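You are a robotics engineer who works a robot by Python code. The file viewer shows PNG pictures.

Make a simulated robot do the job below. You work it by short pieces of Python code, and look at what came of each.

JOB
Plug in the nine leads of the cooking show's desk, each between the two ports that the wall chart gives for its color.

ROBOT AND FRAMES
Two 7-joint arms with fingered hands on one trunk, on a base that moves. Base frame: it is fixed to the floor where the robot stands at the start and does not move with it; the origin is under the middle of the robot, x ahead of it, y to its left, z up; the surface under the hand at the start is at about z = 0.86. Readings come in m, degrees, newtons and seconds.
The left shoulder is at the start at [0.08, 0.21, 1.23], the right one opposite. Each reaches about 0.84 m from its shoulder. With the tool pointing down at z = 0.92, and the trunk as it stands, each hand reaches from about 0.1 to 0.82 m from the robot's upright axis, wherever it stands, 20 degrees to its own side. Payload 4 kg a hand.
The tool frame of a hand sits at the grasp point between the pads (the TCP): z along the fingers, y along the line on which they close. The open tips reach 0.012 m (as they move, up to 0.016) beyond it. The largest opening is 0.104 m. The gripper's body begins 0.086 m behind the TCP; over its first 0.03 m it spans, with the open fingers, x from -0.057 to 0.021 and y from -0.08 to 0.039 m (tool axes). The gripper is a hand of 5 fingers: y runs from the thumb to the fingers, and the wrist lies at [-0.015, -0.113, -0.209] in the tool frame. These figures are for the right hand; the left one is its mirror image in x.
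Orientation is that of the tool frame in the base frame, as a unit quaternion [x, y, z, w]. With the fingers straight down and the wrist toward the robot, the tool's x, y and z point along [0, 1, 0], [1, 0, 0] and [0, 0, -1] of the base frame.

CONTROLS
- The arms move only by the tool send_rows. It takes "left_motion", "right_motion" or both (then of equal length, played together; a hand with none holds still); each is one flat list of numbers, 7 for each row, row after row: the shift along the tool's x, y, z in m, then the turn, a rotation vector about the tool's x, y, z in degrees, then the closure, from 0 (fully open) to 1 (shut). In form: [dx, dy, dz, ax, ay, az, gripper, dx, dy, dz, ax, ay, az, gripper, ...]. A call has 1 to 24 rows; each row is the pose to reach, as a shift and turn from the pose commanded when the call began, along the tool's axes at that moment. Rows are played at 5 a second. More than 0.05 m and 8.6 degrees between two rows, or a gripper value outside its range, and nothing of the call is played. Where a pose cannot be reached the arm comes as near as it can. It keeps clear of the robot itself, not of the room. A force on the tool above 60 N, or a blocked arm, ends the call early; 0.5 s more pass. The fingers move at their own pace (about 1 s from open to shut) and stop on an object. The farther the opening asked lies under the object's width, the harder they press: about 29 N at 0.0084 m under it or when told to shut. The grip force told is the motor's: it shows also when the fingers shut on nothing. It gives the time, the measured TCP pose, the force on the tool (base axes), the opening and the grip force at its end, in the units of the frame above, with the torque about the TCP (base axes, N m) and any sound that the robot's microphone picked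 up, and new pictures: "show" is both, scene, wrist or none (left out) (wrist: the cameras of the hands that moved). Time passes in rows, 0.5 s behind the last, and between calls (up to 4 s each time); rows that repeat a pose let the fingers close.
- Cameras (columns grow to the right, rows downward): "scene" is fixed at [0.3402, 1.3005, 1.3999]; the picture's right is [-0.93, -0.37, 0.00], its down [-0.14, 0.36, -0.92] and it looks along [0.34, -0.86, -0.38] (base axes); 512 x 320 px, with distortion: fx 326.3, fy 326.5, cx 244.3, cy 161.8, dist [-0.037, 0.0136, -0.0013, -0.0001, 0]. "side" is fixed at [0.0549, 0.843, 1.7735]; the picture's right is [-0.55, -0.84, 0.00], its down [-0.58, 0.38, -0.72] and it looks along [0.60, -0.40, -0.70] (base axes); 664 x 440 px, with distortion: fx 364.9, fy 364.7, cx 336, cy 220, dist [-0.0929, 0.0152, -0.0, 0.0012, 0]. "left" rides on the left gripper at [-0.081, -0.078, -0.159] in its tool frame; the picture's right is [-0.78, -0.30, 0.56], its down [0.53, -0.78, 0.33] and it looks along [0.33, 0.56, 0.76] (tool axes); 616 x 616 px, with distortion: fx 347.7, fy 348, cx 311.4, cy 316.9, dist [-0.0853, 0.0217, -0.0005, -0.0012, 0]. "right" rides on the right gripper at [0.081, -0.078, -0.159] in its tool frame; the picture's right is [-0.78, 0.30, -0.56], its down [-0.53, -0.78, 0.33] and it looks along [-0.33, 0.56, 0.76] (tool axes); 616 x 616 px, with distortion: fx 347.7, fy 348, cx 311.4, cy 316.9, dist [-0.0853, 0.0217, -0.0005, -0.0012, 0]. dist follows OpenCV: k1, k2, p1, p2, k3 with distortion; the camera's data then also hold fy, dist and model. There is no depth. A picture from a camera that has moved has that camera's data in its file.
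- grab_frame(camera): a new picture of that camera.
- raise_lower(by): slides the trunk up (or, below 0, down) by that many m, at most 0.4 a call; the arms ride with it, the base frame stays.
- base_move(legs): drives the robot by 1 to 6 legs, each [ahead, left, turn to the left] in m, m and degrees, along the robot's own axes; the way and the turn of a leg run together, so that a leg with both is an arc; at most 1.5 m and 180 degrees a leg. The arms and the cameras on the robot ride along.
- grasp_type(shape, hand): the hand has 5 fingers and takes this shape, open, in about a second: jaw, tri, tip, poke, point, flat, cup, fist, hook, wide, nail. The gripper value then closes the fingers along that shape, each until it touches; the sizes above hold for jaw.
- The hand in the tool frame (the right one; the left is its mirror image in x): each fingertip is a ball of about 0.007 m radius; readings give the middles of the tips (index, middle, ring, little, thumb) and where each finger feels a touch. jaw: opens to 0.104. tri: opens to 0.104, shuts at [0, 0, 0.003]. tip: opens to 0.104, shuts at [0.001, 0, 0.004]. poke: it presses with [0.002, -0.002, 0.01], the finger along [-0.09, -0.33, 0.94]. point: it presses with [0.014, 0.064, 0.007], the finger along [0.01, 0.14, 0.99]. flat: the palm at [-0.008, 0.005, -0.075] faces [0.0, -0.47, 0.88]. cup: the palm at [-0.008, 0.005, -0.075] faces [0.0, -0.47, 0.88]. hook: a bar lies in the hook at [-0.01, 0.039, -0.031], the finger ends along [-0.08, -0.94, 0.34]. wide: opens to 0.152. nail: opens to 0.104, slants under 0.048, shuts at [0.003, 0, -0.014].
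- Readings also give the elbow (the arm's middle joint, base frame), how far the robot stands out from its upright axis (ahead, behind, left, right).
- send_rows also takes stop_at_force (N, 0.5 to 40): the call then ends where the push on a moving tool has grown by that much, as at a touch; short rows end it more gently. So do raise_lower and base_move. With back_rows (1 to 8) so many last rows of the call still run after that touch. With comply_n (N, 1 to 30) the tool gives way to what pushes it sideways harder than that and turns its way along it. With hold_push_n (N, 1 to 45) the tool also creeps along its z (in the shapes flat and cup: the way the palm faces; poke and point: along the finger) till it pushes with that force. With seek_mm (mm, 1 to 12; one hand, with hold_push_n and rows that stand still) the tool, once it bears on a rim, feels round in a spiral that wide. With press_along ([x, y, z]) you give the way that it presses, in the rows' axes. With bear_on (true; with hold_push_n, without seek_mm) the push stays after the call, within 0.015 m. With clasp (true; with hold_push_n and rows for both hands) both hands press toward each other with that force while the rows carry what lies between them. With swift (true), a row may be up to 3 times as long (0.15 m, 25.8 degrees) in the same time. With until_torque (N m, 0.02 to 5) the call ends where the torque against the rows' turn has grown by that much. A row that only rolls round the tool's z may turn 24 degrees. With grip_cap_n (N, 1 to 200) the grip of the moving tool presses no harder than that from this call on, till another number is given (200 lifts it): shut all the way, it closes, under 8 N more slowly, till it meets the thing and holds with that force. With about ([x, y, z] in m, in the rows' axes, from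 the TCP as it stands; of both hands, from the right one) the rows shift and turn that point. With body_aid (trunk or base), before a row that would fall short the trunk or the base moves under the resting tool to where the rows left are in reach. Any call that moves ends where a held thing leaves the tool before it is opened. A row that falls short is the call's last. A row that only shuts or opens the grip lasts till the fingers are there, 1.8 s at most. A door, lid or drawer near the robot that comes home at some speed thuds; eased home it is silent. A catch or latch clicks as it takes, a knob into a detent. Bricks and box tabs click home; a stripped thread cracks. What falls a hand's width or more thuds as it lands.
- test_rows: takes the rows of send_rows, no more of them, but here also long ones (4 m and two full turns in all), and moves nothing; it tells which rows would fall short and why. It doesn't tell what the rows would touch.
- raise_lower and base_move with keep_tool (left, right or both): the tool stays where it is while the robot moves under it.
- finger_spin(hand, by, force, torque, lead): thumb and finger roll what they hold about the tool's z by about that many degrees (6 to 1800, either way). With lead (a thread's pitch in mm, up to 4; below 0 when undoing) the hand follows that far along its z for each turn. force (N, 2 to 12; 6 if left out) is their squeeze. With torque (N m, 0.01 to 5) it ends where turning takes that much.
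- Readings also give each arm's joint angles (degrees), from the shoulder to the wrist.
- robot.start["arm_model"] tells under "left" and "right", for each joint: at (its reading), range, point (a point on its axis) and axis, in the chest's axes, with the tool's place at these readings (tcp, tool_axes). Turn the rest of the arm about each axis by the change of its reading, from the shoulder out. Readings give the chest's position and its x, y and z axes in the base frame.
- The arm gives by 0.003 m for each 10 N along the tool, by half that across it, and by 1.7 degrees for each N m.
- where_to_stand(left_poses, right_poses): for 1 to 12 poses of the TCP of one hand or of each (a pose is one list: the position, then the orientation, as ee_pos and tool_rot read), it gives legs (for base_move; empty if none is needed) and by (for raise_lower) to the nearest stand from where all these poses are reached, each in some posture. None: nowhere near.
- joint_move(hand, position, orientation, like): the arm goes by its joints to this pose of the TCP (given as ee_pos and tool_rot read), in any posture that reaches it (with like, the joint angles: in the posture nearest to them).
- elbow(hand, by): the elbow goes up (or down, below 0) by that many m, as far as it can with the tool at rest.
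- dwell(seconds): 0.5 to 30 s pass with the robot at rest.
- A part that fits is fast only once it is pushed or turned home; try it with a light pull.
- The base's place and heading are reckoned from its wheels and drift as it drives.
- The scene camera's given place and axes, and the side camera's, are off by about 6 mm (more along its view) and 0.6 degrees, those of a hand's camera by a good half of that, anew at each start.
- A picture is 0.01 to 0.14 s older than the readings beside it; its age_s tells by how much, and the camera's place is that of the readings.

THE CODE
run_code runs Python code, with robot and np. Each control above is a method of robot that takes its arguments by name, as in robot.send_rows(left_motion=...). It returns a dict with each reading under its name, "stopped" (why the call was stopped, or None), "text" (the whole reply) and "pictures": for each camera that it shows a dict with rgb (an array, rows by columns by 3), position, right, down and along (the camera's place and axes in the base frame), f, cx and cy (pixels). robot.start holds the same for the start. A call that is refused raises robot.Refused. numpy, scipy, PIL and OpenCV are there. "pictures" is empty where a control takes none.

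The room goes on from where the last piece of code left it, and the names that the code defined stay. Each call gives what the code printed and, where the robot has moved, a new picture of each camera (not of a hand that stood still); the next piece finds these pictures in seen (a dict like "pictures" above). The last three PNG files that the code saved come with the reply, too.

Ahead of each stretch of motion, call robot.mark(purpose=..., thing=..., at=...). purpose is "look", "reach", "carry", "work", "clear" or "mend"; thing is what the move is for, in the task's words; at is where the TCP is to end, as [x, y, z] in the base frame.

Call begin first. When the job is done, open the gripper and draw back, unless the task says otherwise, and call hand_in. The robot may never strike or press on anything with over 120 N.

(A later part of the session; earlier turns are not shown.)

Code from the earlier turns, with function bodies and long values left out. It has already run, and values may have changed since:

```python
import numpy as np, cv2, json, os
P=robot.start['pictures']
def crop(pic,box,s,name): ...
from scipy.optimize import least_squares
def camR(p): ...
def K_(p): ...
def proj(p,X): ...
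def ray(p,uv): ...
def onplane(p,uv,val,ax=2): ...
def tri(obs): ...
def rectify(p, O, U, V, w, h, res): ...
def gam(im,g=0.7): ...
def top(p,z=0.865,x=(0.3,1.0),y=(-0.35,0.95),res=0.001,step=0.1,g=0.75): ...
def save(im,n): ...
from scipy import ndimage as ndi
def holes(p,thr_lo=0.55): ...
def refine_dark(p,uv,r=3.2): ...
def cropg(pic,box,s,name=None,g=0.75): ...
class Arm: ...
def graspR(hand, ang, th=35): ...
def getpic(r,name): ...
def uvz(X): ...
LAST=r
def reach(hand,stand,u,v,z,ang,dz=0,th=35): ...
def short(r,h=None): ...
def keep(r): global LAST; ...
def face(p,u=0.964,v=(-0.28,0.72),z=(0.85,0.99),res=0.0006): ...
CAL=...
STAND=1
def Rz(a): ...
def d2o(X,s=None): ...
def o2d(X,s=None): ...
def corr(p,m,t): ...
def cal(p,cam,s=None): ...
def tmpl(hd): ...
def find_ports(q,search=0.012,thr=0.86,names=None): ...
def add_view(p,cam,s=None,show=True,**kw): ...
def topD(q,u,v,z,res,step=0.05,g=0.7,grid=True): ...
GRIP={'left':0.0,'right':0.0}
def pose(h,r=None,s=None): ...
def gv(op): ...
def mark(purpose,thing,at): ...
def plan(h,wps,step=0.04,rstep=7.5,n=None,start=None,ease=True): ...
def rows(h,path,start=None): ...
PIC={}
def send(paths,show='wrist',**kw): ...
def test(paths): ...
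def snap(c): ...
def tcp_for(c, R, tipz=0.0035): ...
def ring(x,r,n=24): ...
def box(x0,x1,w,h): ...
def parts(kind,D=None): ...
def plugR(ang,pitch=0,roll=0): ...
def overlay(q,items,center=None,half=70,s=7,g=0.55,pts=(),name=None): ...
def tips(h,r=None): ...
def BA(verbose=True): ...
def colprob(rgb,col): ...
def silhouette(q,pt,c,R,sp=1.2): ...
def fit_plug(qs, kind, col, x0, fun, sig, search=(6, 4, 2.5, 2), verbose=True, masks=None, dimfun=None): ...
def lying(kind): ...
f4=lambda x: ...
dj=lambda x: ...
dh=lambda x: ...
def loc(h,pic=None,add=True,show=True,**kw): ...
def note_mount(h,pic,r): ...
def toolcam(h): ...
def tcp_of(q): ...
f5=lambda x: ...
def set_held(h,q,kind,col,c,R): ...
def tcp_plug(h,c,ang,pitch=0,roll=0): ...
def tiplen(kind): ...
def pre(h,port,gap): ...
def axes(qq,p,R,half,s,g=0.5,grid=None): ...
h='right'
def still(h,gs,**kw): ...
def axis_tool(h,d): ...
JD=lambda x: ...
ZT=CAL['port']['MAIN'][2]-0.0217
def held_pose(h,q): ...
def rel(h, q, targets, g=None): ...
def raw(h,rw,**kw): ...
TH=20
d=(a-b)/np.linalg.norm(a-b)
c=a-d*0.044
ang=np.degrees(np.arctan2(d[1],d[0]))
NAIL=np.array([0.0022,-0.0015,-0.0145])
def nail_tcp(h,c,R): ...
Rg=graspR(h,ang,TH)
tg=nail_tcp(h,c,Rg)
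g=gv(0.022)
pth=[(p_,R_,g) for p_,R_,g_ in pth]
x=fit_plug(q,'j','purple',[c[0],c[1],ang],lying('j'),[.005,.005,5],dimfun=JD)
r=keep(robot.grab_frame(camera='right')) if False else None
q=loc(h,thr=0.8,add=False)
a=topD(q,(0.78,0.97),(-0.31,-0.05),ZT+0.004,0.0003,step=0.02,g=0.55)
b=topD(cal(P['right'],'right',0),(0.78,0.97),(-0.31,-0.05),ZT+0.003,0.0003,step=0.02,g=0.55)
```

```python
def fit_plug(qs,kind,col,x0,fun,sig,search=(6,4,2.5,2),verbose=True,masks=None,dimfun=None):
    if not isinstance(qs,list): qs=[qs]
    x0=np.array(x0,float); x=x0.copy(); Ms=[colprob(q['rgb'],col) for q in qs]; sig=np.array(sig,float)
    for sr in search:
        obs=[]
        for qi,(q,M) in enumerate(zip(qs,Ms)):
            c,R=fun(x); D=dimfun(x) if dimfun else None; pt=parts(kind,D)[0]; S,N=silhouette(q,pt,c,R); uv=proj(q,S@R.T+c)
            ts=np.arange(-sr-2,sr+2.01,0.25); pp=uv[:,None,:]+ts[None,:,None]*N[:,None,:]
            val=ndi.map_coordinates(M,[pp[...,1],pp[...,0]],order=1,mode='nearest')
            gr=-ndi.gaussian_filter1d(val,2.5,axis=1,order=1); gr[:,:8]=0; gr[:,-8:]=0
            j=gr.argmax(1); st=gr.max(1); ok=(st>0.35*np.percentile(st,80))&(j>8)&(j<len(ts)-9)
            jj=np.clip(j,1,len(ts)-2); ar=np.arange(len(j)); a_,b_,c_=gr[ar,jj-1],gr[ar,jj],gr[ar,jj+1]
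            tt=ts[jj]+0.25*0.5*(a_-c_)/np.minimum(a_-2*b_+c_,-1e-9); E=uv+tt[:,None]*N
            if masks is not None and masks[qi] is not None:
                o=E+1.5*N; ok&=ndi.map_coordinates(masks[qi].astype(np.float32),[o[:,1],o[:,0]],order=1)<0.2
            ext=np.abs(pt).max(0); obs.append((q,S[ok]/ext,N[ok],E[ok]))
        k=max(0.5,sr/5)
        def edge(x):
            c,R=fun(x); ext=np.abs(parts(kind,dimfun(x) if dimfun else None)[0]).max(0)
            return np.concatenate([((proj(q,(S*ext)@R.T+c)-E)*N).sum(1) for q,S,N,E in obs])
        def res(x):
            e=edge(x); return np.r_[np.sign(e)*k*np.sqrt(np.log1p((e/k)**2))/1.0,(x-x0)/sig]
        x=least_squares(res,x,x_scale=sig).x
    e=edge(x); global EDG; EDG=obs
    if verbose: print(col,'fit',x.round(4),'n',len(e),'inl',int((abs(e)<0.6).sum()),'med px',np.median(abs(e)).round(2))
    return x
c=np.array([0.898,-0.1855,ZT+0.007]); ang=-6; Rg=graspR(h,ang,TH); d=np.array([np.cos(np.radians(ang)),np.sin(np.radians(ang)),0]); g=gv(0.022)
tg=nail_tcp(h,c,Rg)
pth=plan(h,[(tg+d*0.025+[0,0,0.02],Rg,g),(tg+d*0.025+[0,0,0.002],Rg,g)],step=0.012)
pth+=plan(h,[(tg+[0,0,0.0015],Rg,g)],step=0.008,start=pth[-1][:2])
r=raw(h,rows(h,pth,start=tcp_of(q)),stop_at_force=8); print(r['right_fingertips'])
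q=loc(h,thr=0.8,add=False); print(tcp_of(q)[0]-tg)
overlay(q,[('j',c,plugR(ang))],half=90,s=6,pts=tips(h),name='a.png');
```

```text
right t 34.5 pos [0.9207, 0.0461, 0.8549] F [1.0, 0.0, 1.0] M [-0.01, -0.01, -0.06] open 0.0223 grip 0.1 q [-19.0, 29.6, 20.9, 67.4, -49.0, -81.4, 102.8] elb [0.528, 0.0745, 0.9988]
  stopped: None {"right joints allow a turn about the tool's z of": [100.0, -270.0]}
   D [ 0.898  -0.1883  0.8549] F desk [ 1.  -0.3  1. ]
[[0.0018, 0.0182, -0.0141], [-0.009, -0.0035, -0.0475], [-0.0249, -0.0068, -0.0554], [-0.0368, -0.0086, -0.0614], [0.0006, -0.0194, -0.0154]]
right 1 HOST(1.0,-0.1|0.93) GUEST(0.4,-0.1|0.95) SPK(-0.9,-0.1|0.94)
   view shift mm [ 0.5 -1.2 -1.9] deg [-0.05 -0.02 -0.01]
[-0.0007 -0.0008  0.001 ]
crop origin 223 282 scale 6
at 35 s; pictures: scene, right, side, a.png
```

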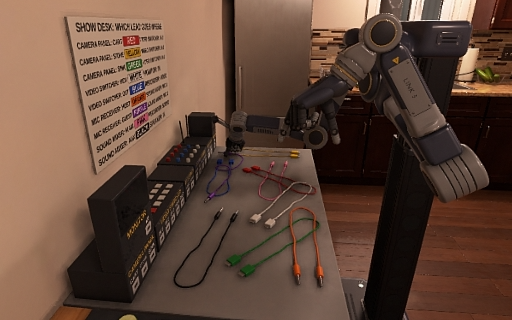

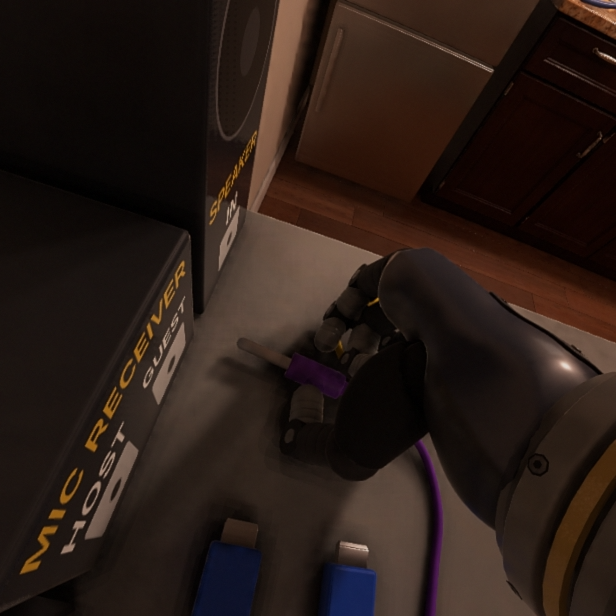

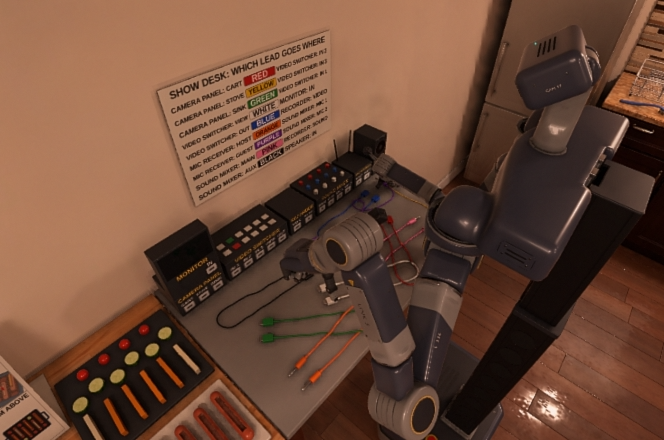

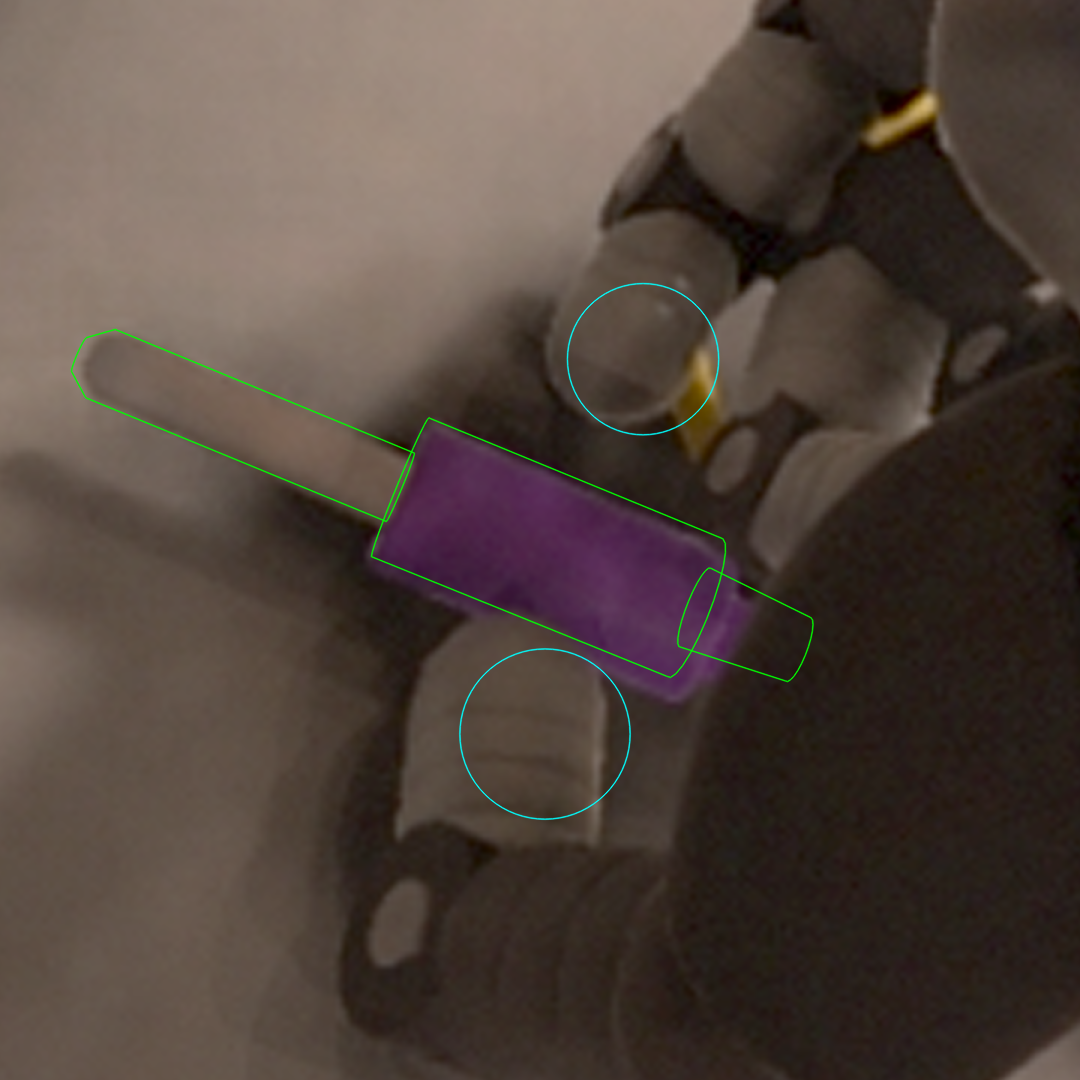

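```python
def tipsq(q,r=None):
    r=r or LAST; p,R=tcp_of(q); t=np.array(r[q['h']+'_fingertips']); return [(p+R@t[0],0.007),(p+R@t[4],0.007)]
r=still(h,[g,g,g,1,1,1],hold_push_n=3,press_along=axis_tool(h,[0,0,-1]),grip_cap_n=10)
q=loc(h,thr=0.8); p,R=tcp_of(q); print(p)
xg=fit_plug(q,'j','purple',[0.897,-0.185,ZT+0.0067,-6,0],f5,[.004,.004,.0005,5,0.7],search=(4,2,1.5),dimfun=JD)
set_held(h,q,'j','purple',*f5(xg))
overlay(q,[('j',*f5(xg))],half=80,s=7,pts=tipsq(q),name='a.png',g=0.5);
```

```text
right t 37.0 pos [0.921, 0.0456, 0.8537] F [-0.7, -1.1, 2.7] M [-0.07, 0.02, -0.04] open 0.0087 grip 10.1 q [-19.0, 29.6, 20.8, 67.3, -49.1, -81.4, 103.0] elb [0.528, 0.0745, 0.9988]
  stopped: None {'left_mean force': [0.06, 0.01, -0.22], 'right_mean force': [-0.02, -0.71, 2.72], 'right_touch': [[0.0034, 0.0058, -0.013], None, None, None, [0.002, -0.0084, -0.0148]], "right joints allow a turn about the tool's z of": [100.0, -270.0]}
   D [ 0.8982 -0.1888  0.8537] tips [0.0036, 0.0096, -0.0136] [0.0033, -0.0128, -0.0162]
right 1 HOST(0.3,-5.0|0.94) GUEST(-1.6,-4.9|0.94) SPK(-4.6,-4.8|0.93)
   view shift mm [ 1.3 -0.5 -0.8] deg [-0.03 -0.02  0.01]
[ 0.8993 -0.1878  0.8546]
purple fit [ 0.8957 -0.1875  0.8679 -8.4212  0.0619] n 87 inl 65 med px 0.32
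in hand: centre [  1.1   0.1 -13.7] skew yaw,pitch(-up),roll [-2.5 -0.2  0. ]
crop origin 237 289 scale 7
at 37 s; pictures: scene, right, side, a.png
```

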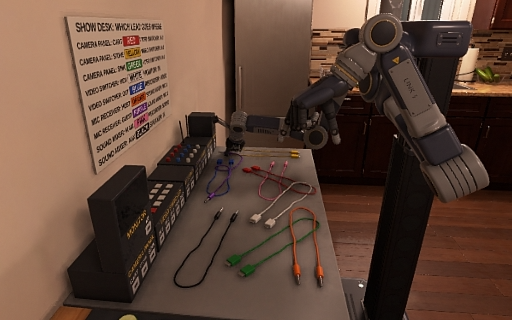

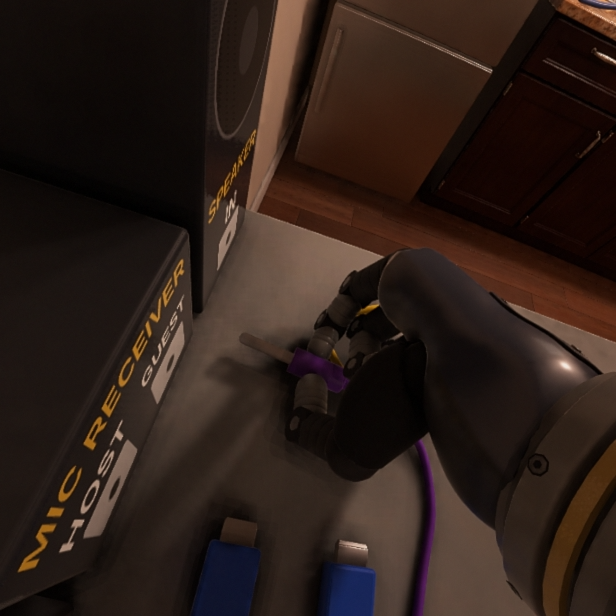

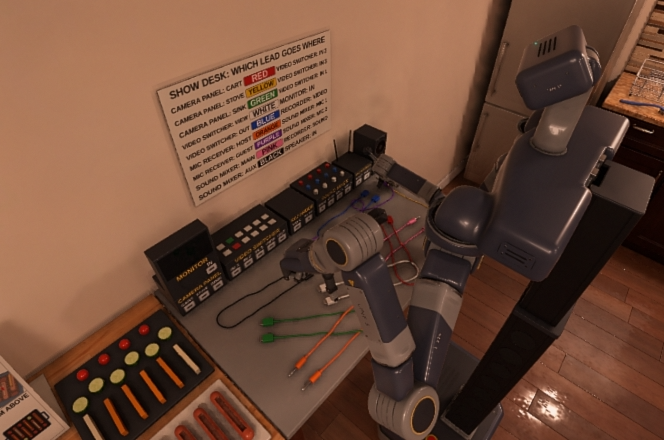

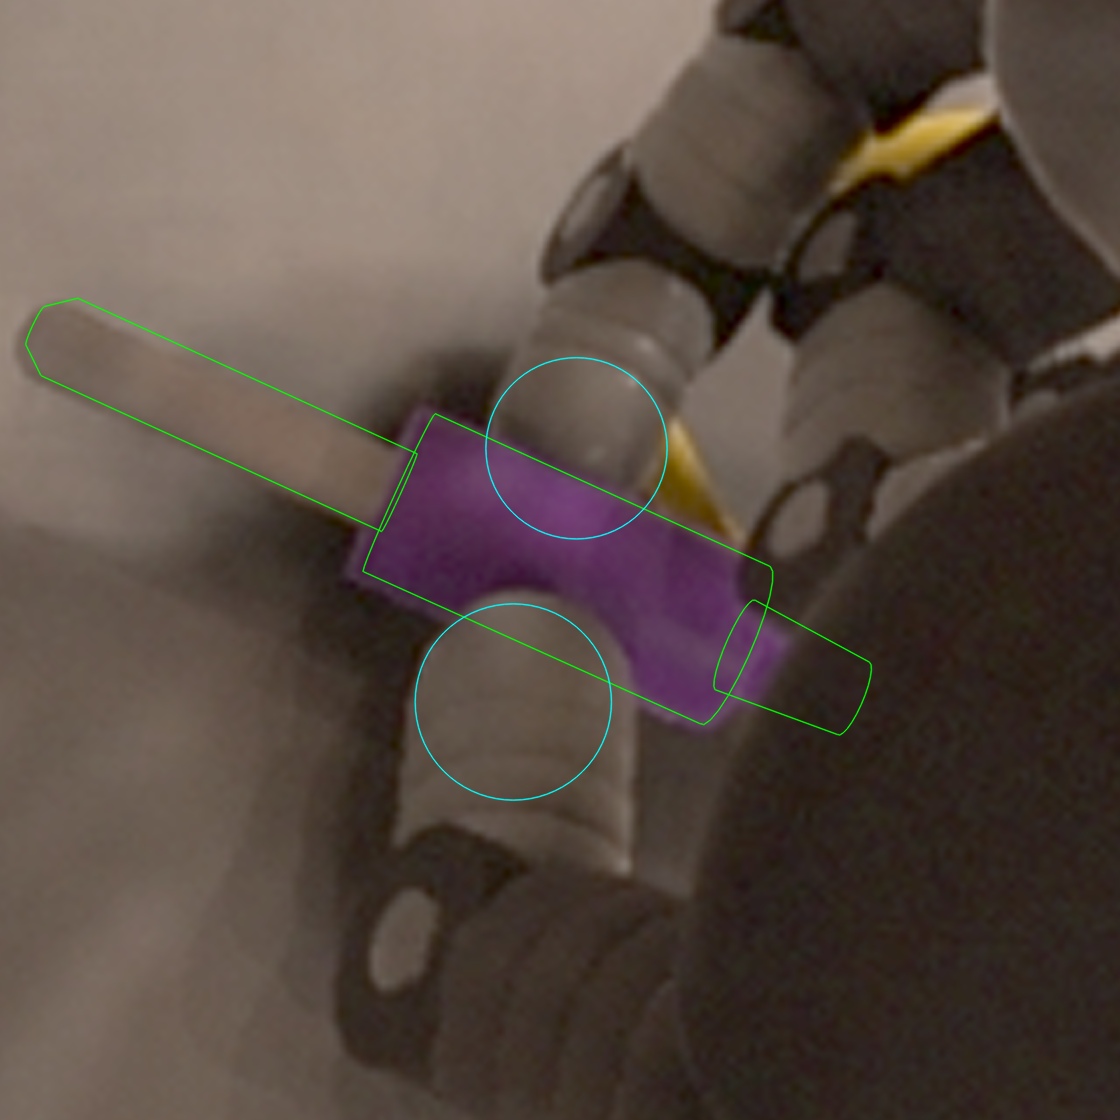

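```python
st=tcp_of(q); c0=f5(xg)[0]
pth=plan(h,[tcp_plug(h,c0+[0,0,0.014],xg[3]),tcp_plug(h,pre(h,'GUEST',0.016),0),tcp_plug(h,pre(h,'GUEST',0.008),0)],step=0.009,start=st)
mark('carry','purple lead',pth[-1][0])
r=raw(h,rows(h,pth,start=st)); print(r['right_fingertips'][0],r['right_fingertips'][4])
q=loc(h,thr=0.8); c,Rp=held_pose(h,q); print(c-pre(h,'GUEST',0))
overlay(q,[('j',c,Rp)],center=c+np.array([0.015,0,0]),half=80,s=7,pts=[(CAL['port']['GUEST'],0.0005)]+tipsq(q),name='a.png',g=0.5);
```

```text
right t 39.0 pos [0.9322, 0.075, 0.8665] F [-0.7, 0.8, -0.9] M [0.01, -0.02, -0.01] open 0.0086 grip 10.1 q [-19.8, 30.2, 19.1, 68.8, -46.9, -79.3, 96.6] elb [0.5286, 0.0744, 0.9991]
  stopped: None {'right_touch': [[0.0042, 0.0061, -0.0135], None, None, None, [0.0021, -0.0084, -0.0147]], "right joints allow a turn about the tool's z of": [100.0, -260.0]}
   D [ 0.9166 -0.1633  0.8665] F desk [-0.5  1.  -0.9]
[0.0047, 0.0102, -0.0142] [0.0021, -0.0129, -0.0157]
right 1 GUEST(-4.4,-8.8|0.84) SPK(-7.8,-8.3|0.88)
   view shift mm [1.4 0.2 0.5] deg [ 0.01 -0.02  0.03]
[-0.0068  0.001  -0.0002]
crop origin 211 278 scale 7
at 39 s; pictures: scene, right, side, a.png
```

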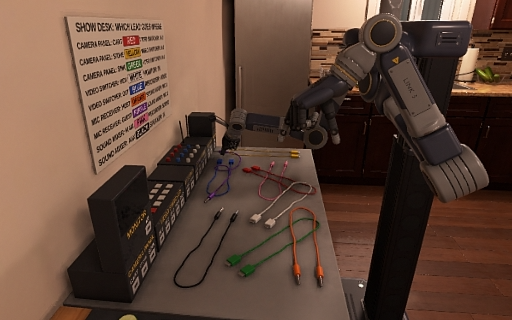

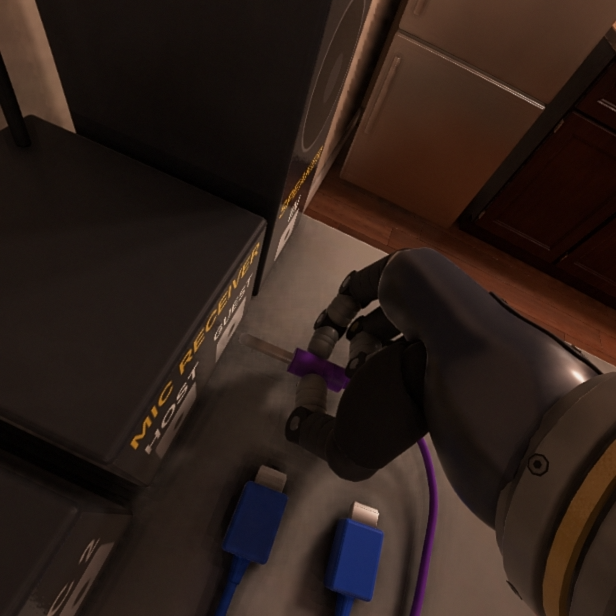

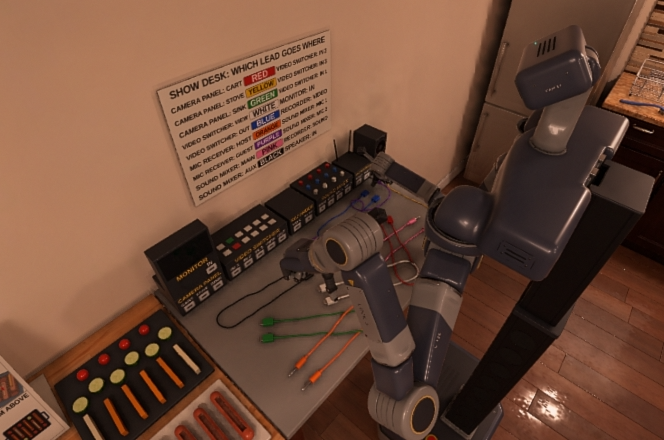

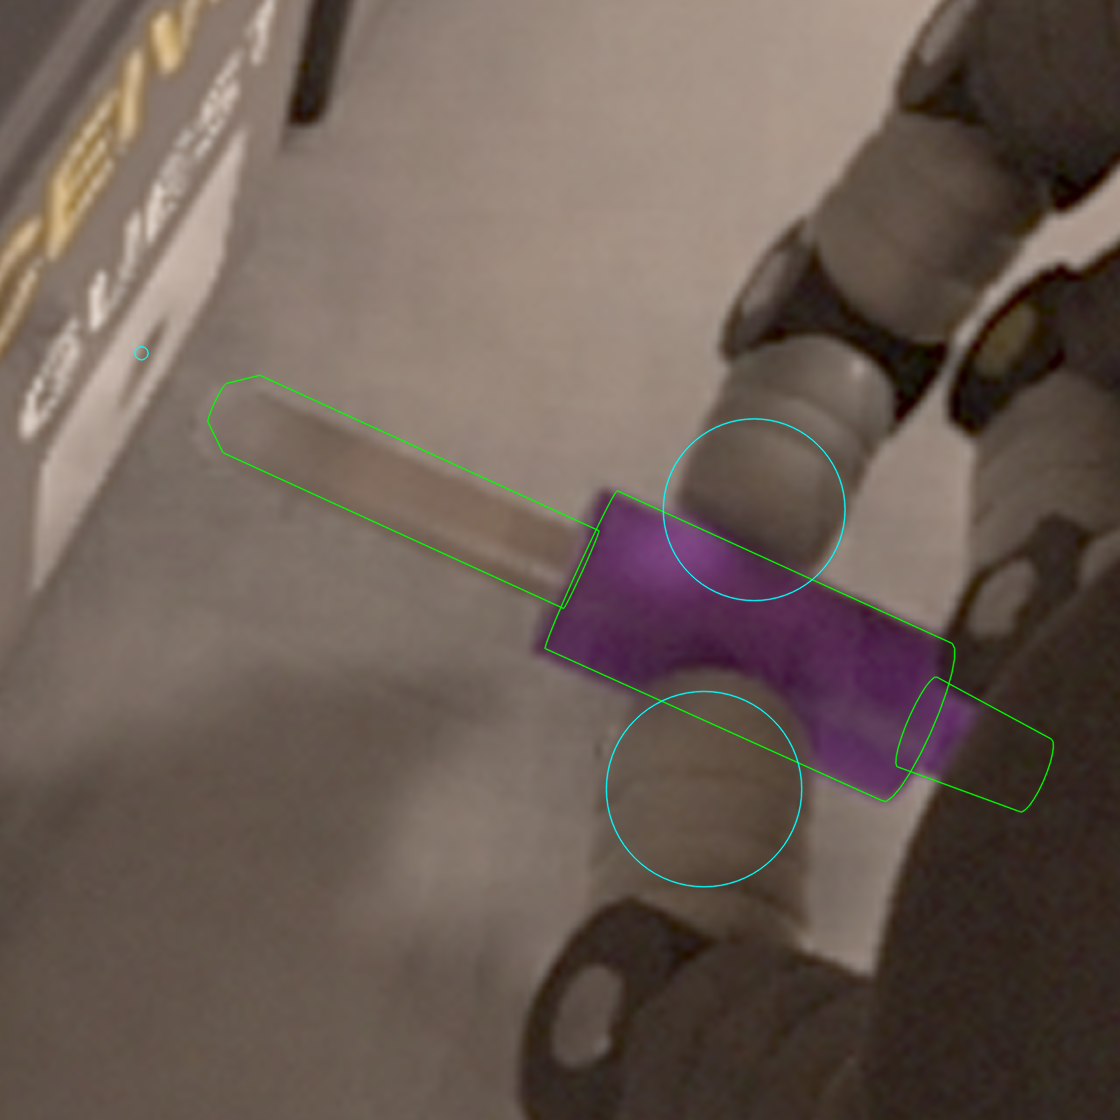

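```python
tg=[tcp_plug(h,pre(h,'GUEST',gp)+[0,0.0002,0],0) for gp in (0.003,0.0,-0.003,-0.006,-0.010,-0.014,-0.018,-0.022,-0.026,-0.030,-0.032)]
mark('work','purple lead',tg[-1][0])
r=raw(h,rel(h,q,tg),stop_at_force=4)
q=cal(PIC[h],h); q['h']=h; c,Rp=held_pose(h,q); print(c-pre(h,'GUEST',0))
overlay(q,[('j',c,Rp)],center=c+np.array([0.015,0,0]),half=80,s=7,pts=[(CAL['port']['GUEST'],0.0005)]+tipsq(q),name='a.png',g=0.5);
```

```text
right t 40.9 pos [0.9468, 0.0782, 0.8675] F [-0.6, 0.1, 0.7] M [0.03, -0.02, -0.01] open 0.0086 grip 9.8 q [-18.4, 33.5, 19.0, 64.3, -47.3, -78.4, 96.5] elb [0.5451, 0.082, 1.0087]
  stopped: stopped in row 7 (right hand): the force on the tool changed by as much as was asked; the commanded pose now lies on the row's line, as far along as the tool got {'right_touch': [[0.0038, 0.0065, -0.0135], None, None, None, [0.0018, -0.0082, -0.0144]], "right joints allow a turn about the tool's z of": [90.0, -250.0], 'stopped in row 7 (right hand)': "the force on the tool changed by as much as was asked; the commanded pose now lies on the row's line, as far along as the tool got"}
   D [ 0.9315 -0.164   0.8675] F desk [-0.6  0.3  0.7]
[0.0078 0.0007 0.001 ]
crop origin 211 278 scale 7
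at 41 s; pictures: scene, right, side, a.png
```

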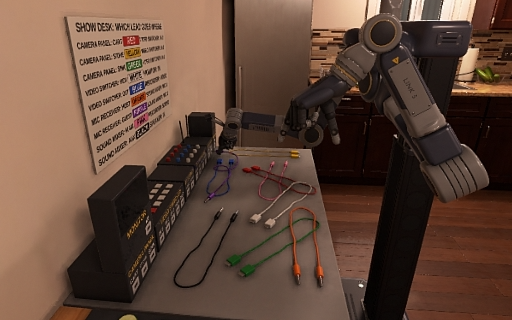

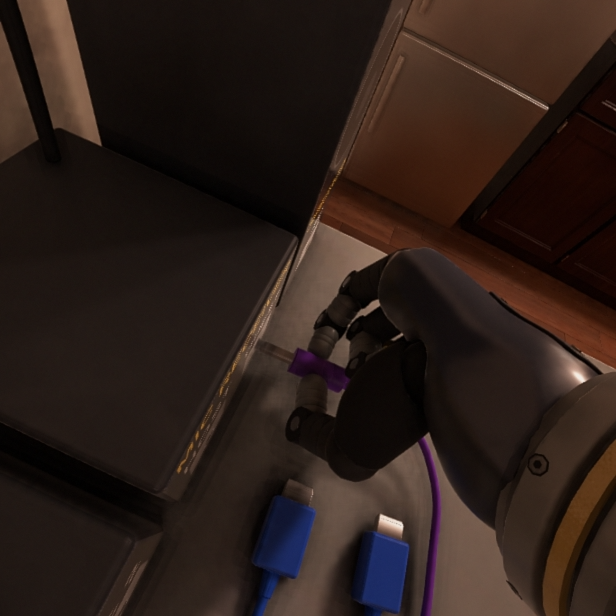

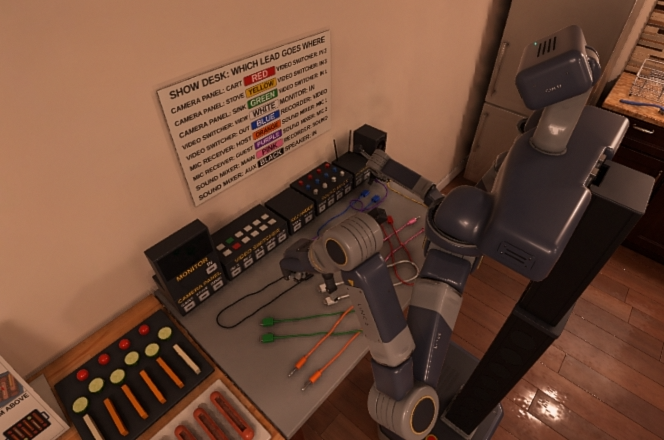

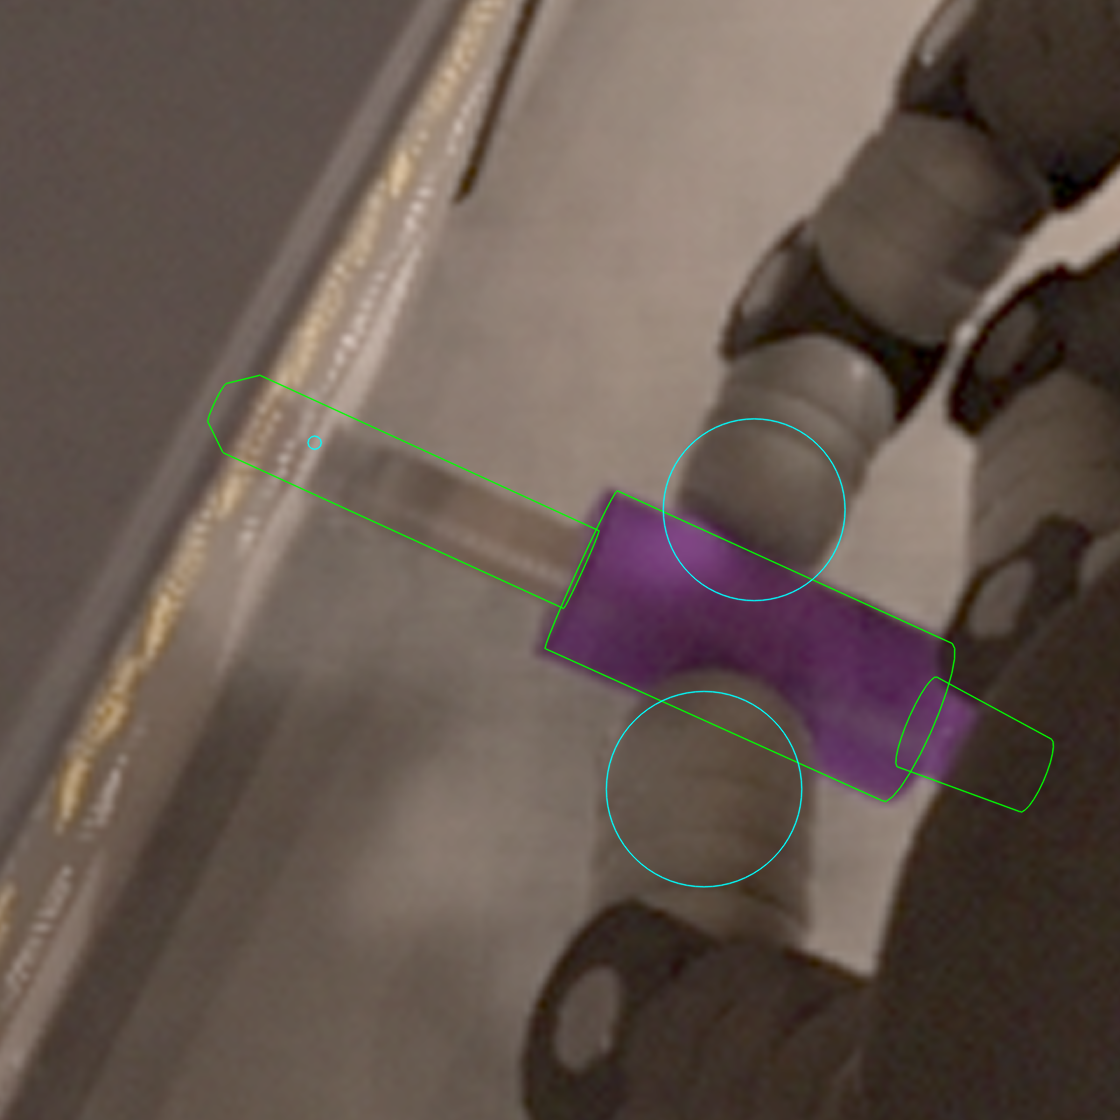

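```python
def along(h,ds,g=None,d=(1,0,0)):
    a=np.array(axis_tool(h,d)); return [float(x) for s in ds for x in list(a*s)+[0,0,0,GRIP[h] if g is None else g]]
r=raw(h,along(h,[0.003,0.006,0.009,0.012,0.015,0.018,0.021,0.024,0.026]),stop_at_force=12,grip_cap_n=18); print(r['text'])
q=cal(PIC[h],h); q['h']=h; c,Rp=held_pose(h,q); print(c-pre(h,'GUEST',0))
overlay(q,[('j',c,Rp)],center=c+np.array([0.015,0,0]),half=80,s=7,pts=[(CAL['port']['GUEST'],0.0005)]+tipsq(q),name='a.png',g=0.5);
```

```text
right t 42.3 pos [0.9479, 0.0765, 0.8675] F [-6.2, -1.8, 1.9] M [0.05, -0.09, 0.03] open 0.0081 grip 18.4 q [-18.2, 34.4, 18.9, 62.8, -47.8, -78.4, 97.2] elb [0.5496, 0.0823, 1.013]
  stopped: stopped in row 5 (right hand): the force on the tool changed by as much as was asked; the commanded pose now lies on the row's line, as far along as the tool got {'right_touch': [[0.0025, 0.0056, -0.0128], None, None, None, [0.0021, -0.0082, -0.015]], "right joints allow a turn about the tool's z of": [90.0, -250.0], 'stopped in row 5 (right hand)': "the force on the tool changed by as much as was asked; the commanded pose now lies on the row's line, as far along as the tool got"}
   D [ 0.9321 -0.1659  0.8675] F desk [-6.5 -0.1  1.9]
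t: 42.3
left_ee_pos: [0.4589, 0.6372, 1.1746]
left_tool_rot: [0.613, 0.79, -0.001, 0.002]
left_wrist_force: [0.1, -0.7, 0.2]
left_moment: [0.01, 0.03, 0.0]
left_opening: 0.104
left_grip_force: 0.0
left_shape: tip
left_fingertips: [[0.0002, 0.058, 0.0021], [0.009, -0.0033, -0.0469], [0.0255, -0.0074, -0.0543], [0.0363, -0.0083, -0.0626], [-0.0003, -0.0594, 0.0022]]
left_joint angles: [-75.1, -66.5, 143.3, 123.0, 90.7, -109.9, 5.9]
left_elbow: [0.1767, 0.6293, 1.1366]
right_ee_pos: [0.9479, 0.0765, 0.8675]
right_tool_rot: [0.975, 0.145, 0.165, -0.026]
right_wrist_force: [-6.2, -1.8, 1.9]
right_moment: [0.05, -0.09, 0.03]
right_opening: 0.0081
right_grip_force: 18.4
right_shape: nail
right_fingertips: [[0.0033, 0.0102, -0.0142], [-0.008, -0.0033, -0.0589], [-0.0247, -0.0046, -0.0652], [-0.0376, -0.0048, -0.0696], [0.0017, -0.0117, -0.0162]]
right_touch: [[0.0025, 0.0056, -0.0128], -, -, -, [0.0021, -0.0082, -0.015]]
right_joint angles: [-18.2, 34.4, 18.9, 62.8, -47.8, -78.4, 97.2]
right_elbow: [0.5496, 0.0823, 1.013]
right joints allow a turn about the tool's z of: [90.0, -250.0]
trunk travel left (down, up): [-0.645, 0.195]
robot x, y, heading: [0.2963, 0.181, 14.2]
stands out: [0.617, 0.27, 0.528, 0.314]
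chest position: [0.2945, 0.1817, 1.27]
chest axes: [[0.9691, 0.2467, -0.0003], [-0.2467, 0.9691, -0.0012], [0.0, 0.0013, 1.0]]
stopped in row 5 (right hand): the force on the tool changed by as much as was asked; the commanded pose now lies on the row's line, as far along as the tool got
[ 0.0096  0.0005 -0.0006]
crop origin 211 278 scale 7
at 42 s; pictures: scene, side, a.png
```

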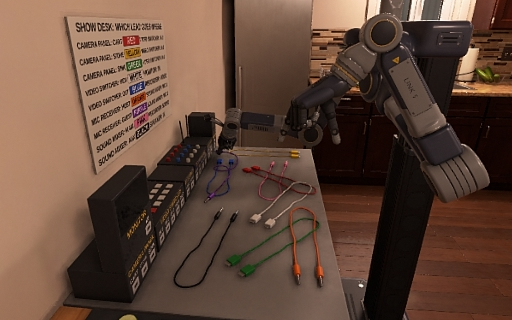

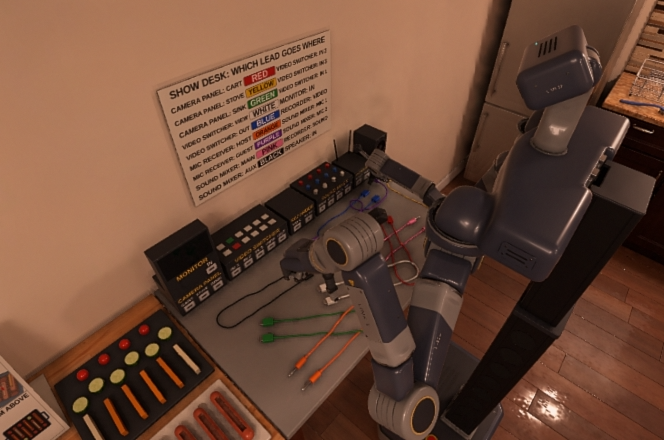

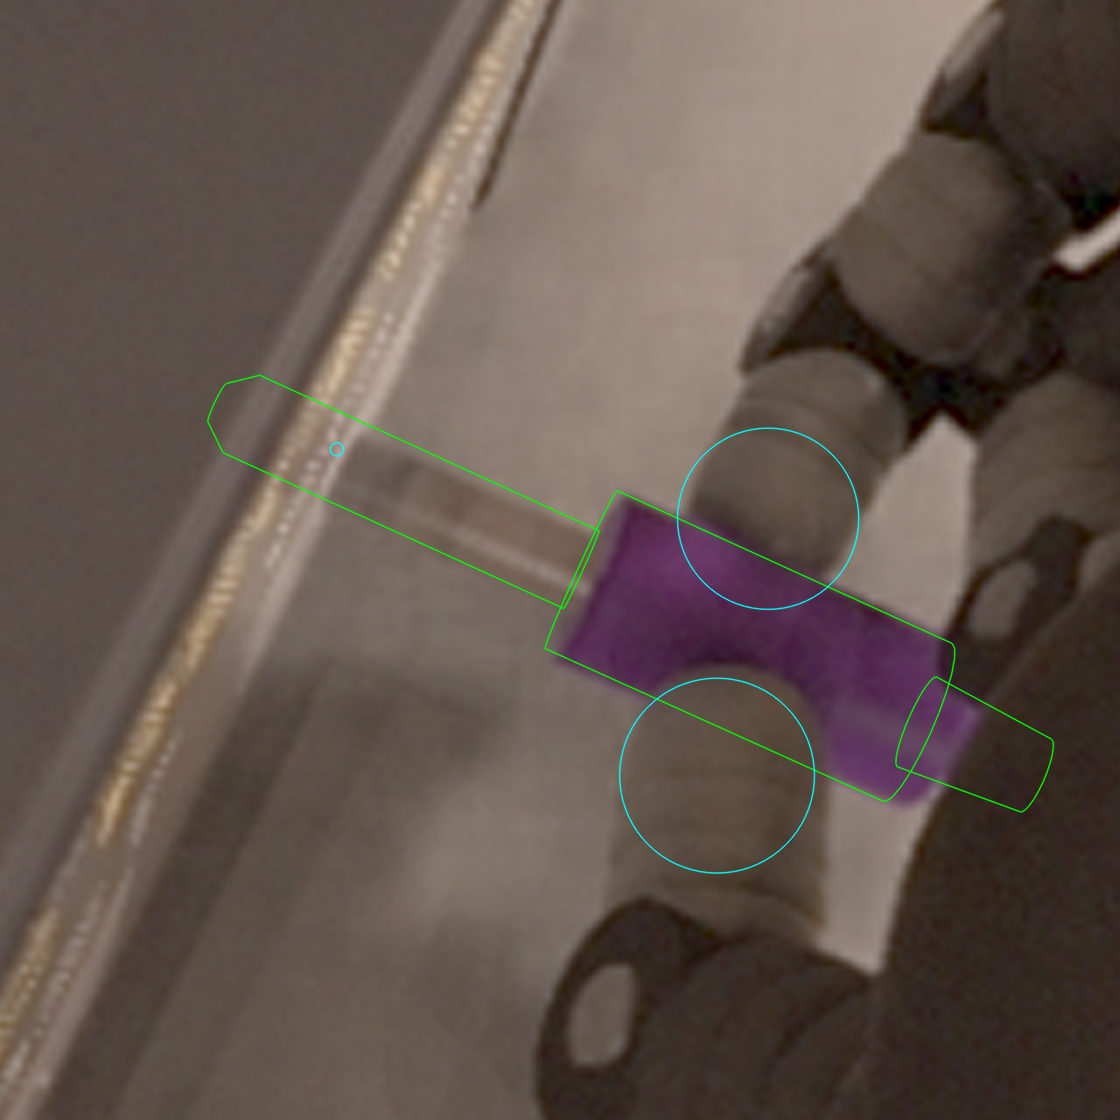

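```python
def Fd(r,h,key='_mean force'):
    Rr=Rz(CAL['stand'][STAND][2]).T; return (Rr@np.array(r.get(h+key,r[h+'_wrist_force']))).round(2),(Rr@np.array(r[h+'_moment'])).round(3)
r=keep(robot.dwell(seconds=1.5)); print(r['text']); print(Fd(r,h))
qs=cal(snap('side'),'side'); qc=cal(snap('scene'),'scene')
a=overlay(qs,[],center=c,half=25,s=14,g=0.5); b=overlay(qc,[],center=c,half=25,s=14,g=0.5); save(np.hstack([a,b]),'a.png')
```

```text
t: 43.8
left_ee_pos: [0.4591, 0.6374, 1.1745]
left_tool_rot: [0.613, 0.79, -0.001, 0.002]
left_wrist_force: [-0.5, -0.8, -0.4]
left_mean force: [-0.1, -0.09, -0.12]
left_moment: [0.0, -0.01, -0.03]
left_opening: 0.104
left_grip_force: 0.1
left_shape: tip
left_fingertips: [[0.0002, 0.058, 0.0021], [0.009, -0.0033, -0.0469], [0.0255, -0.0074, -0.0543], [0.0363, -0.0083, -0.0626], [-0.0003, -0.0594, 0.0022]]
left_joint angles: [-75.1, -66.5, 143.3, 122.9, 90.7, -109.9, 5.8]
left_elbow: [0.1762, 0.6321, 1.1371]
right_ee_pos: [0.9478, 0.0767, 0.8674]
right_tool_rot: [0.974, 0.147, 0.169, -0.027]
right_wrist_force: [-5.7, -2.4, 2.0]
right_mean force: [-5.71, -1.8, 1.83]
right_moment: [0.01, -0.12, -0.06]
right_opening: 0.008
right_grip_force: 17.8
right_shape: nail
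right_fingertips: [[0.0033, 0.0102, -0.0142], [-0.008, -0.0033, -0.0589], [-0.0247, -0.0046, -0.0652], [-0.0376, -0.0048, -0.0696], [0.0017, -0.0117, -0.0162]]
right_touch: [[0.0034, 0.0063, -0.0132], -, -, -, [0.002, -0.0076, -0.0161]]
right_joint angles: [-18.3, 34.0, 18.8, 63.4, -47.6, -78.1, 97.2]
right_elbow: [0.5465, 0.0794, 1.0111]
trunk travel left (down, up): [-0.645, 0.195]
robot x, y, heading: [0.2962, 0.1809, 14.2]
stands out: [0.617, 0.27, 0.528, 0.314]
chest position: [0.2949, 0.1816, 1.27]
chest axes: [[0.9691, 0.2466, -0.0006], [-0.2466, 0.9691, -0.0011], [0.0003, 0.0012, 1.0]]
(array([-5.98, -0.26,  1.83]), array([-0.021, -0.119, -0.06 ]))
crop origin 348 153 scale 14
crop origin 192 127 scale 14
at 44 s; pictures: scene, side, a.png
```

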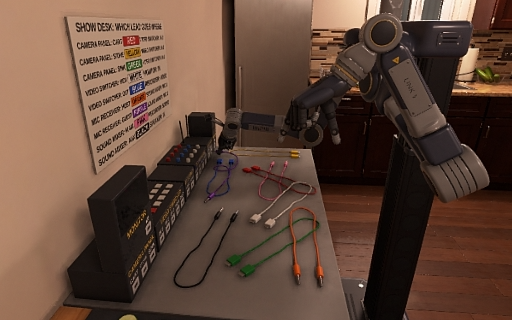

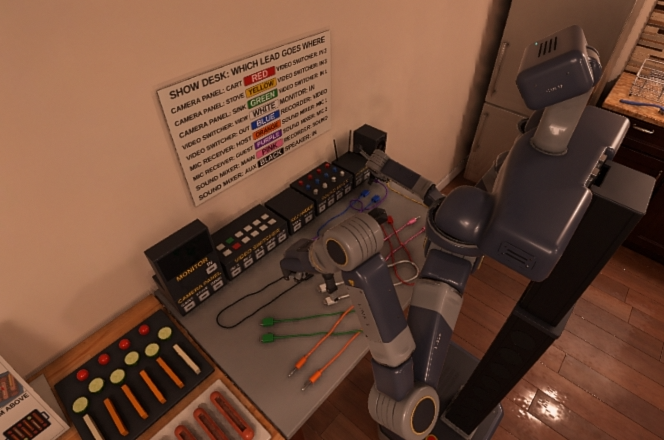

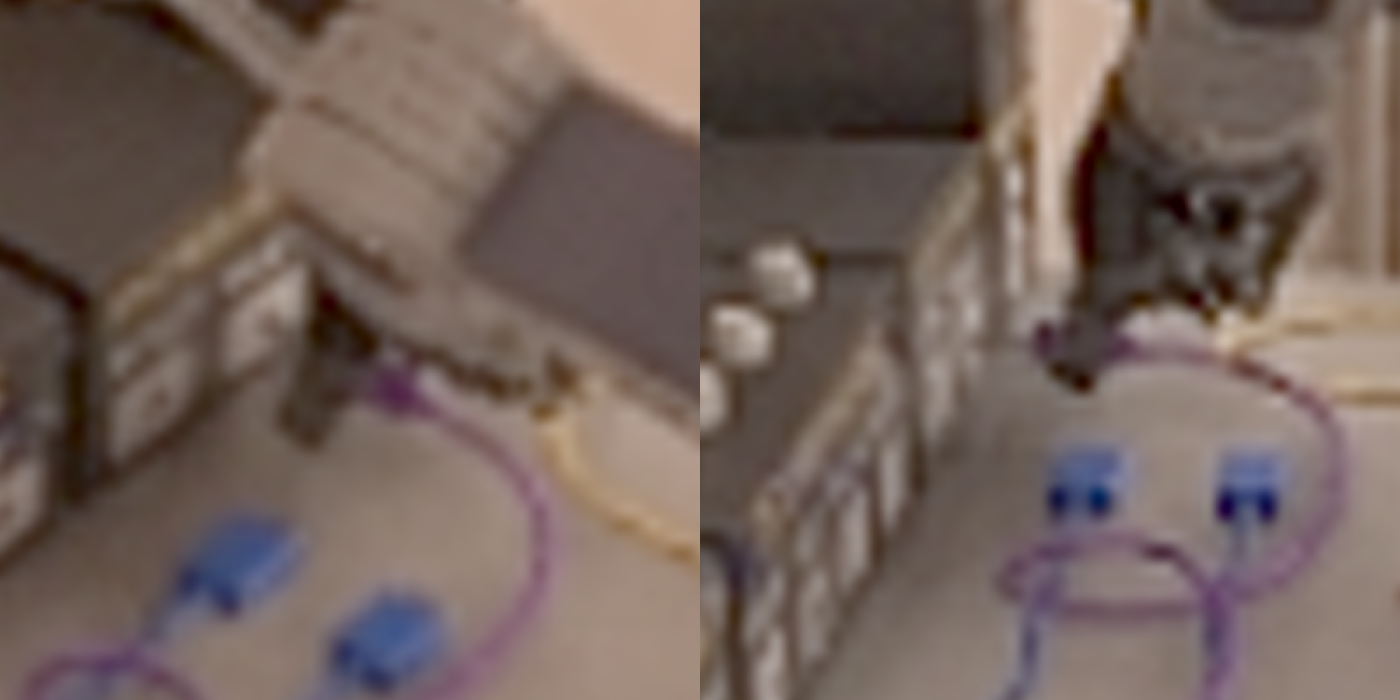

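```python
def shifts(h,ds,g=None):
    R=pose(h)[1]; return [float(x) for s in ds for x in list(R.T@np.array(s,float))+[0,0,0,GRIP[h] if g is None else g]]
r=raw(h,shifts(h,[[0,0,z_] for z_ in (0.0005,0.001,0.0015,0.002,0.002,0.002,0.002,0.002)]),hold_push_n=9,press_along=axis_tool(h,[1,0,0])); print(Fd(r,h))
q=cal(PIC[h],h); q['h']=h; c,Rp=held_pose(h,q); print(c-pre(h,'GUEST',0))
overlay(q,[('j',c,Rp)],center=c+np.array([0.015,0,0]),half=80,s=7,pts=[(CAL['port']['GUEST'],0.0005)]+tipsq(q),name='a.png',g=0.5);
```

```text
right t 45.5 pos [0.9483, 0.0777, 0.8691] F [-7.9, -1.3, 0.6] M [0.02, -0.14, -0.03] open 0.0072 grip 18.2 q [-18.1, 34.3, 18.8, 63.2, -47.6, -78.2, 97.0] elb [0.5513, 0.0806, 1.0105]
  stopped: None {'left_mean force': [0.19, 0.14, -0.13], 'right_mean force': [-8.11, -1.7, 0.95], 'right_touch': [[0.0029, 0.0066, -0.0134], None, None, None, [0.001, -0.0077, -0.0144]], "right joints allow a turn about the tool's z of": [90.0, -250.0]}
   D [ 0.9328 -0.1649  0.8691] F desk [-8.   0.8  0.6]
(array([-8.27,  0.45,  0.95]), array([-0.017, -0.14 , -0.03 ]))
[0.0105 0.0001 0.0011]
crop origin 211 278 scale 7
at 46 s; pictures: scene, side, a.png
```

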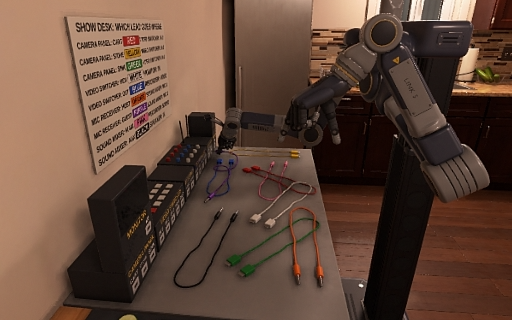

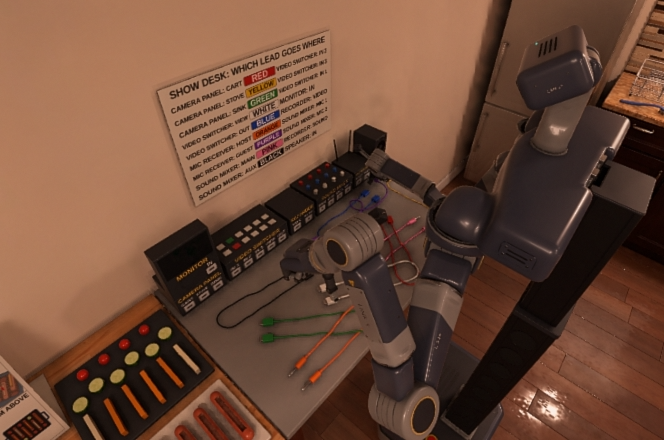

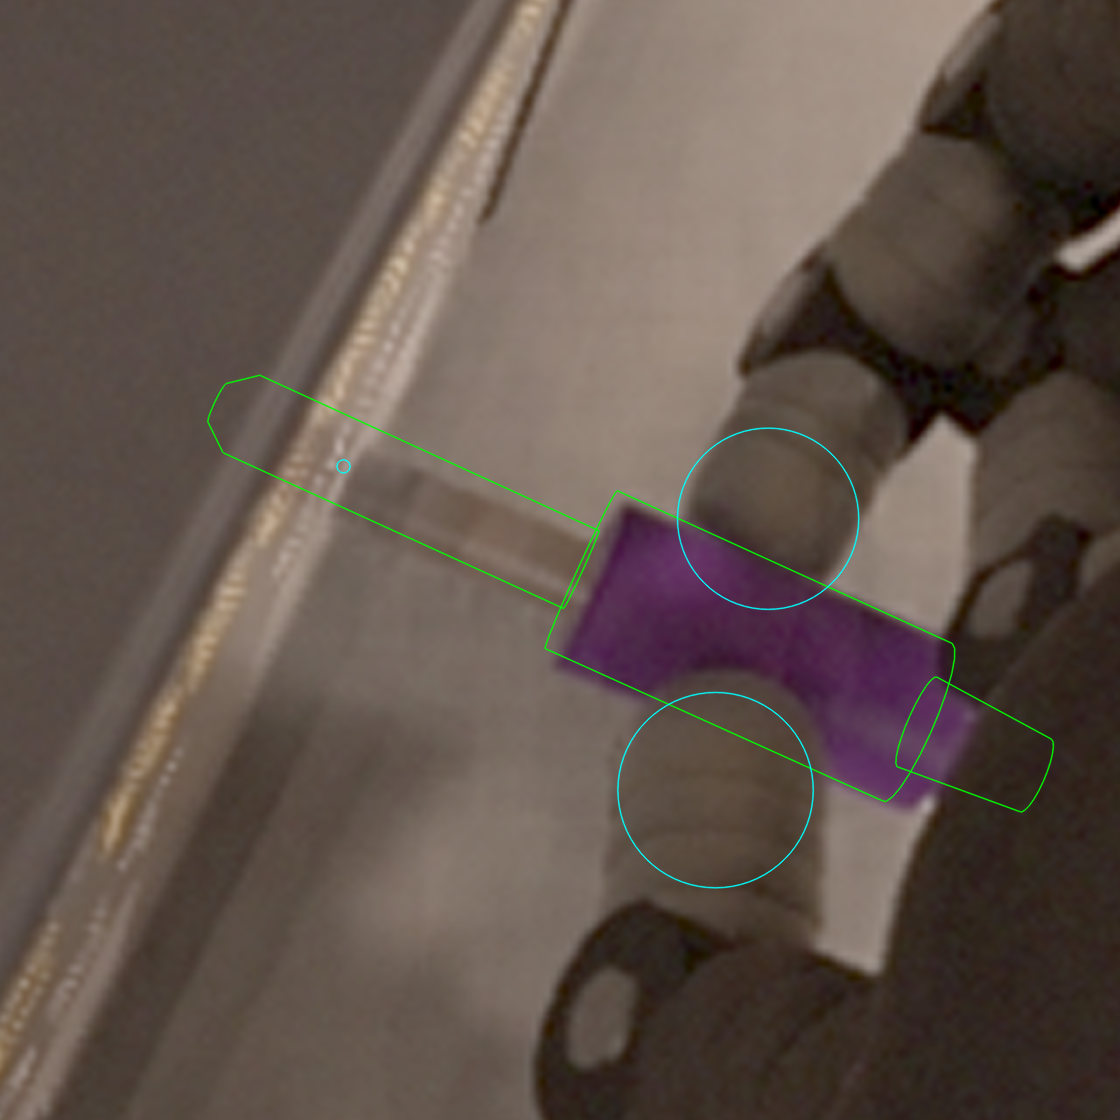

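```python
r=raw(h,shifts(h,[[0,0,0]]*8),hold_push_n=18,press_along=axis_tool(h,[1,0,0]),grip_cap_n=25); print(Fd(r,h),r['right_fingertips'][0],r['right_fingertips'][4])
q=cal(PIC[h],h); q['h']=h; c,Rp=held_pose(h,q); print(c-pre(h,'GUEST',0))
overlay(q,[('j',c,Rp)],center=c+np.array([0.015,0,0]),half=80,s=7,pts=[(CAL['port']['GUEST'],0.0005)]+tipsq(q),name='a.png',g=0.5);
```

```text
right t 47.3 pos [0.9513, 0.0777, 0.8697] F [-15.5, -4.4, 1.5] M [0.06, -0.23, -0.05] open 0.0072 grip 25.1 q [-17.8, 35.2, 18.7, 61.7, -48.0, -78.0, 97.4] elb [0.5528, 0.083, 1.0141]
  stopped: None {'left_mean force': [-0.18, 0.02, 0.0], 'right_mean force': [-14.08, -3.07, 1.23], 'right_touch': [[0.0027, 0.0063, -0.0135], None, None, None, [0.0003, -0.0082, -0.0159]], "right joints allow a turn about the tool's z of": [80.0, -230.0]}
   D [ 0.9357 -0.1657  0.8697] F desk [-16.1  -0.2   1.5]
(array([-14.4 ,   0.67,   1.23]), array([-0.001, -0.238, -0.05 ])) [0.0047, 0.0103, -0.014] [0.0002, -0.0125, -0.0164]
[ 0.013  -0.0008  0.0007]
crop origin 211 278 scale 7
at 47 s; pictures: scene, side, a.png
```

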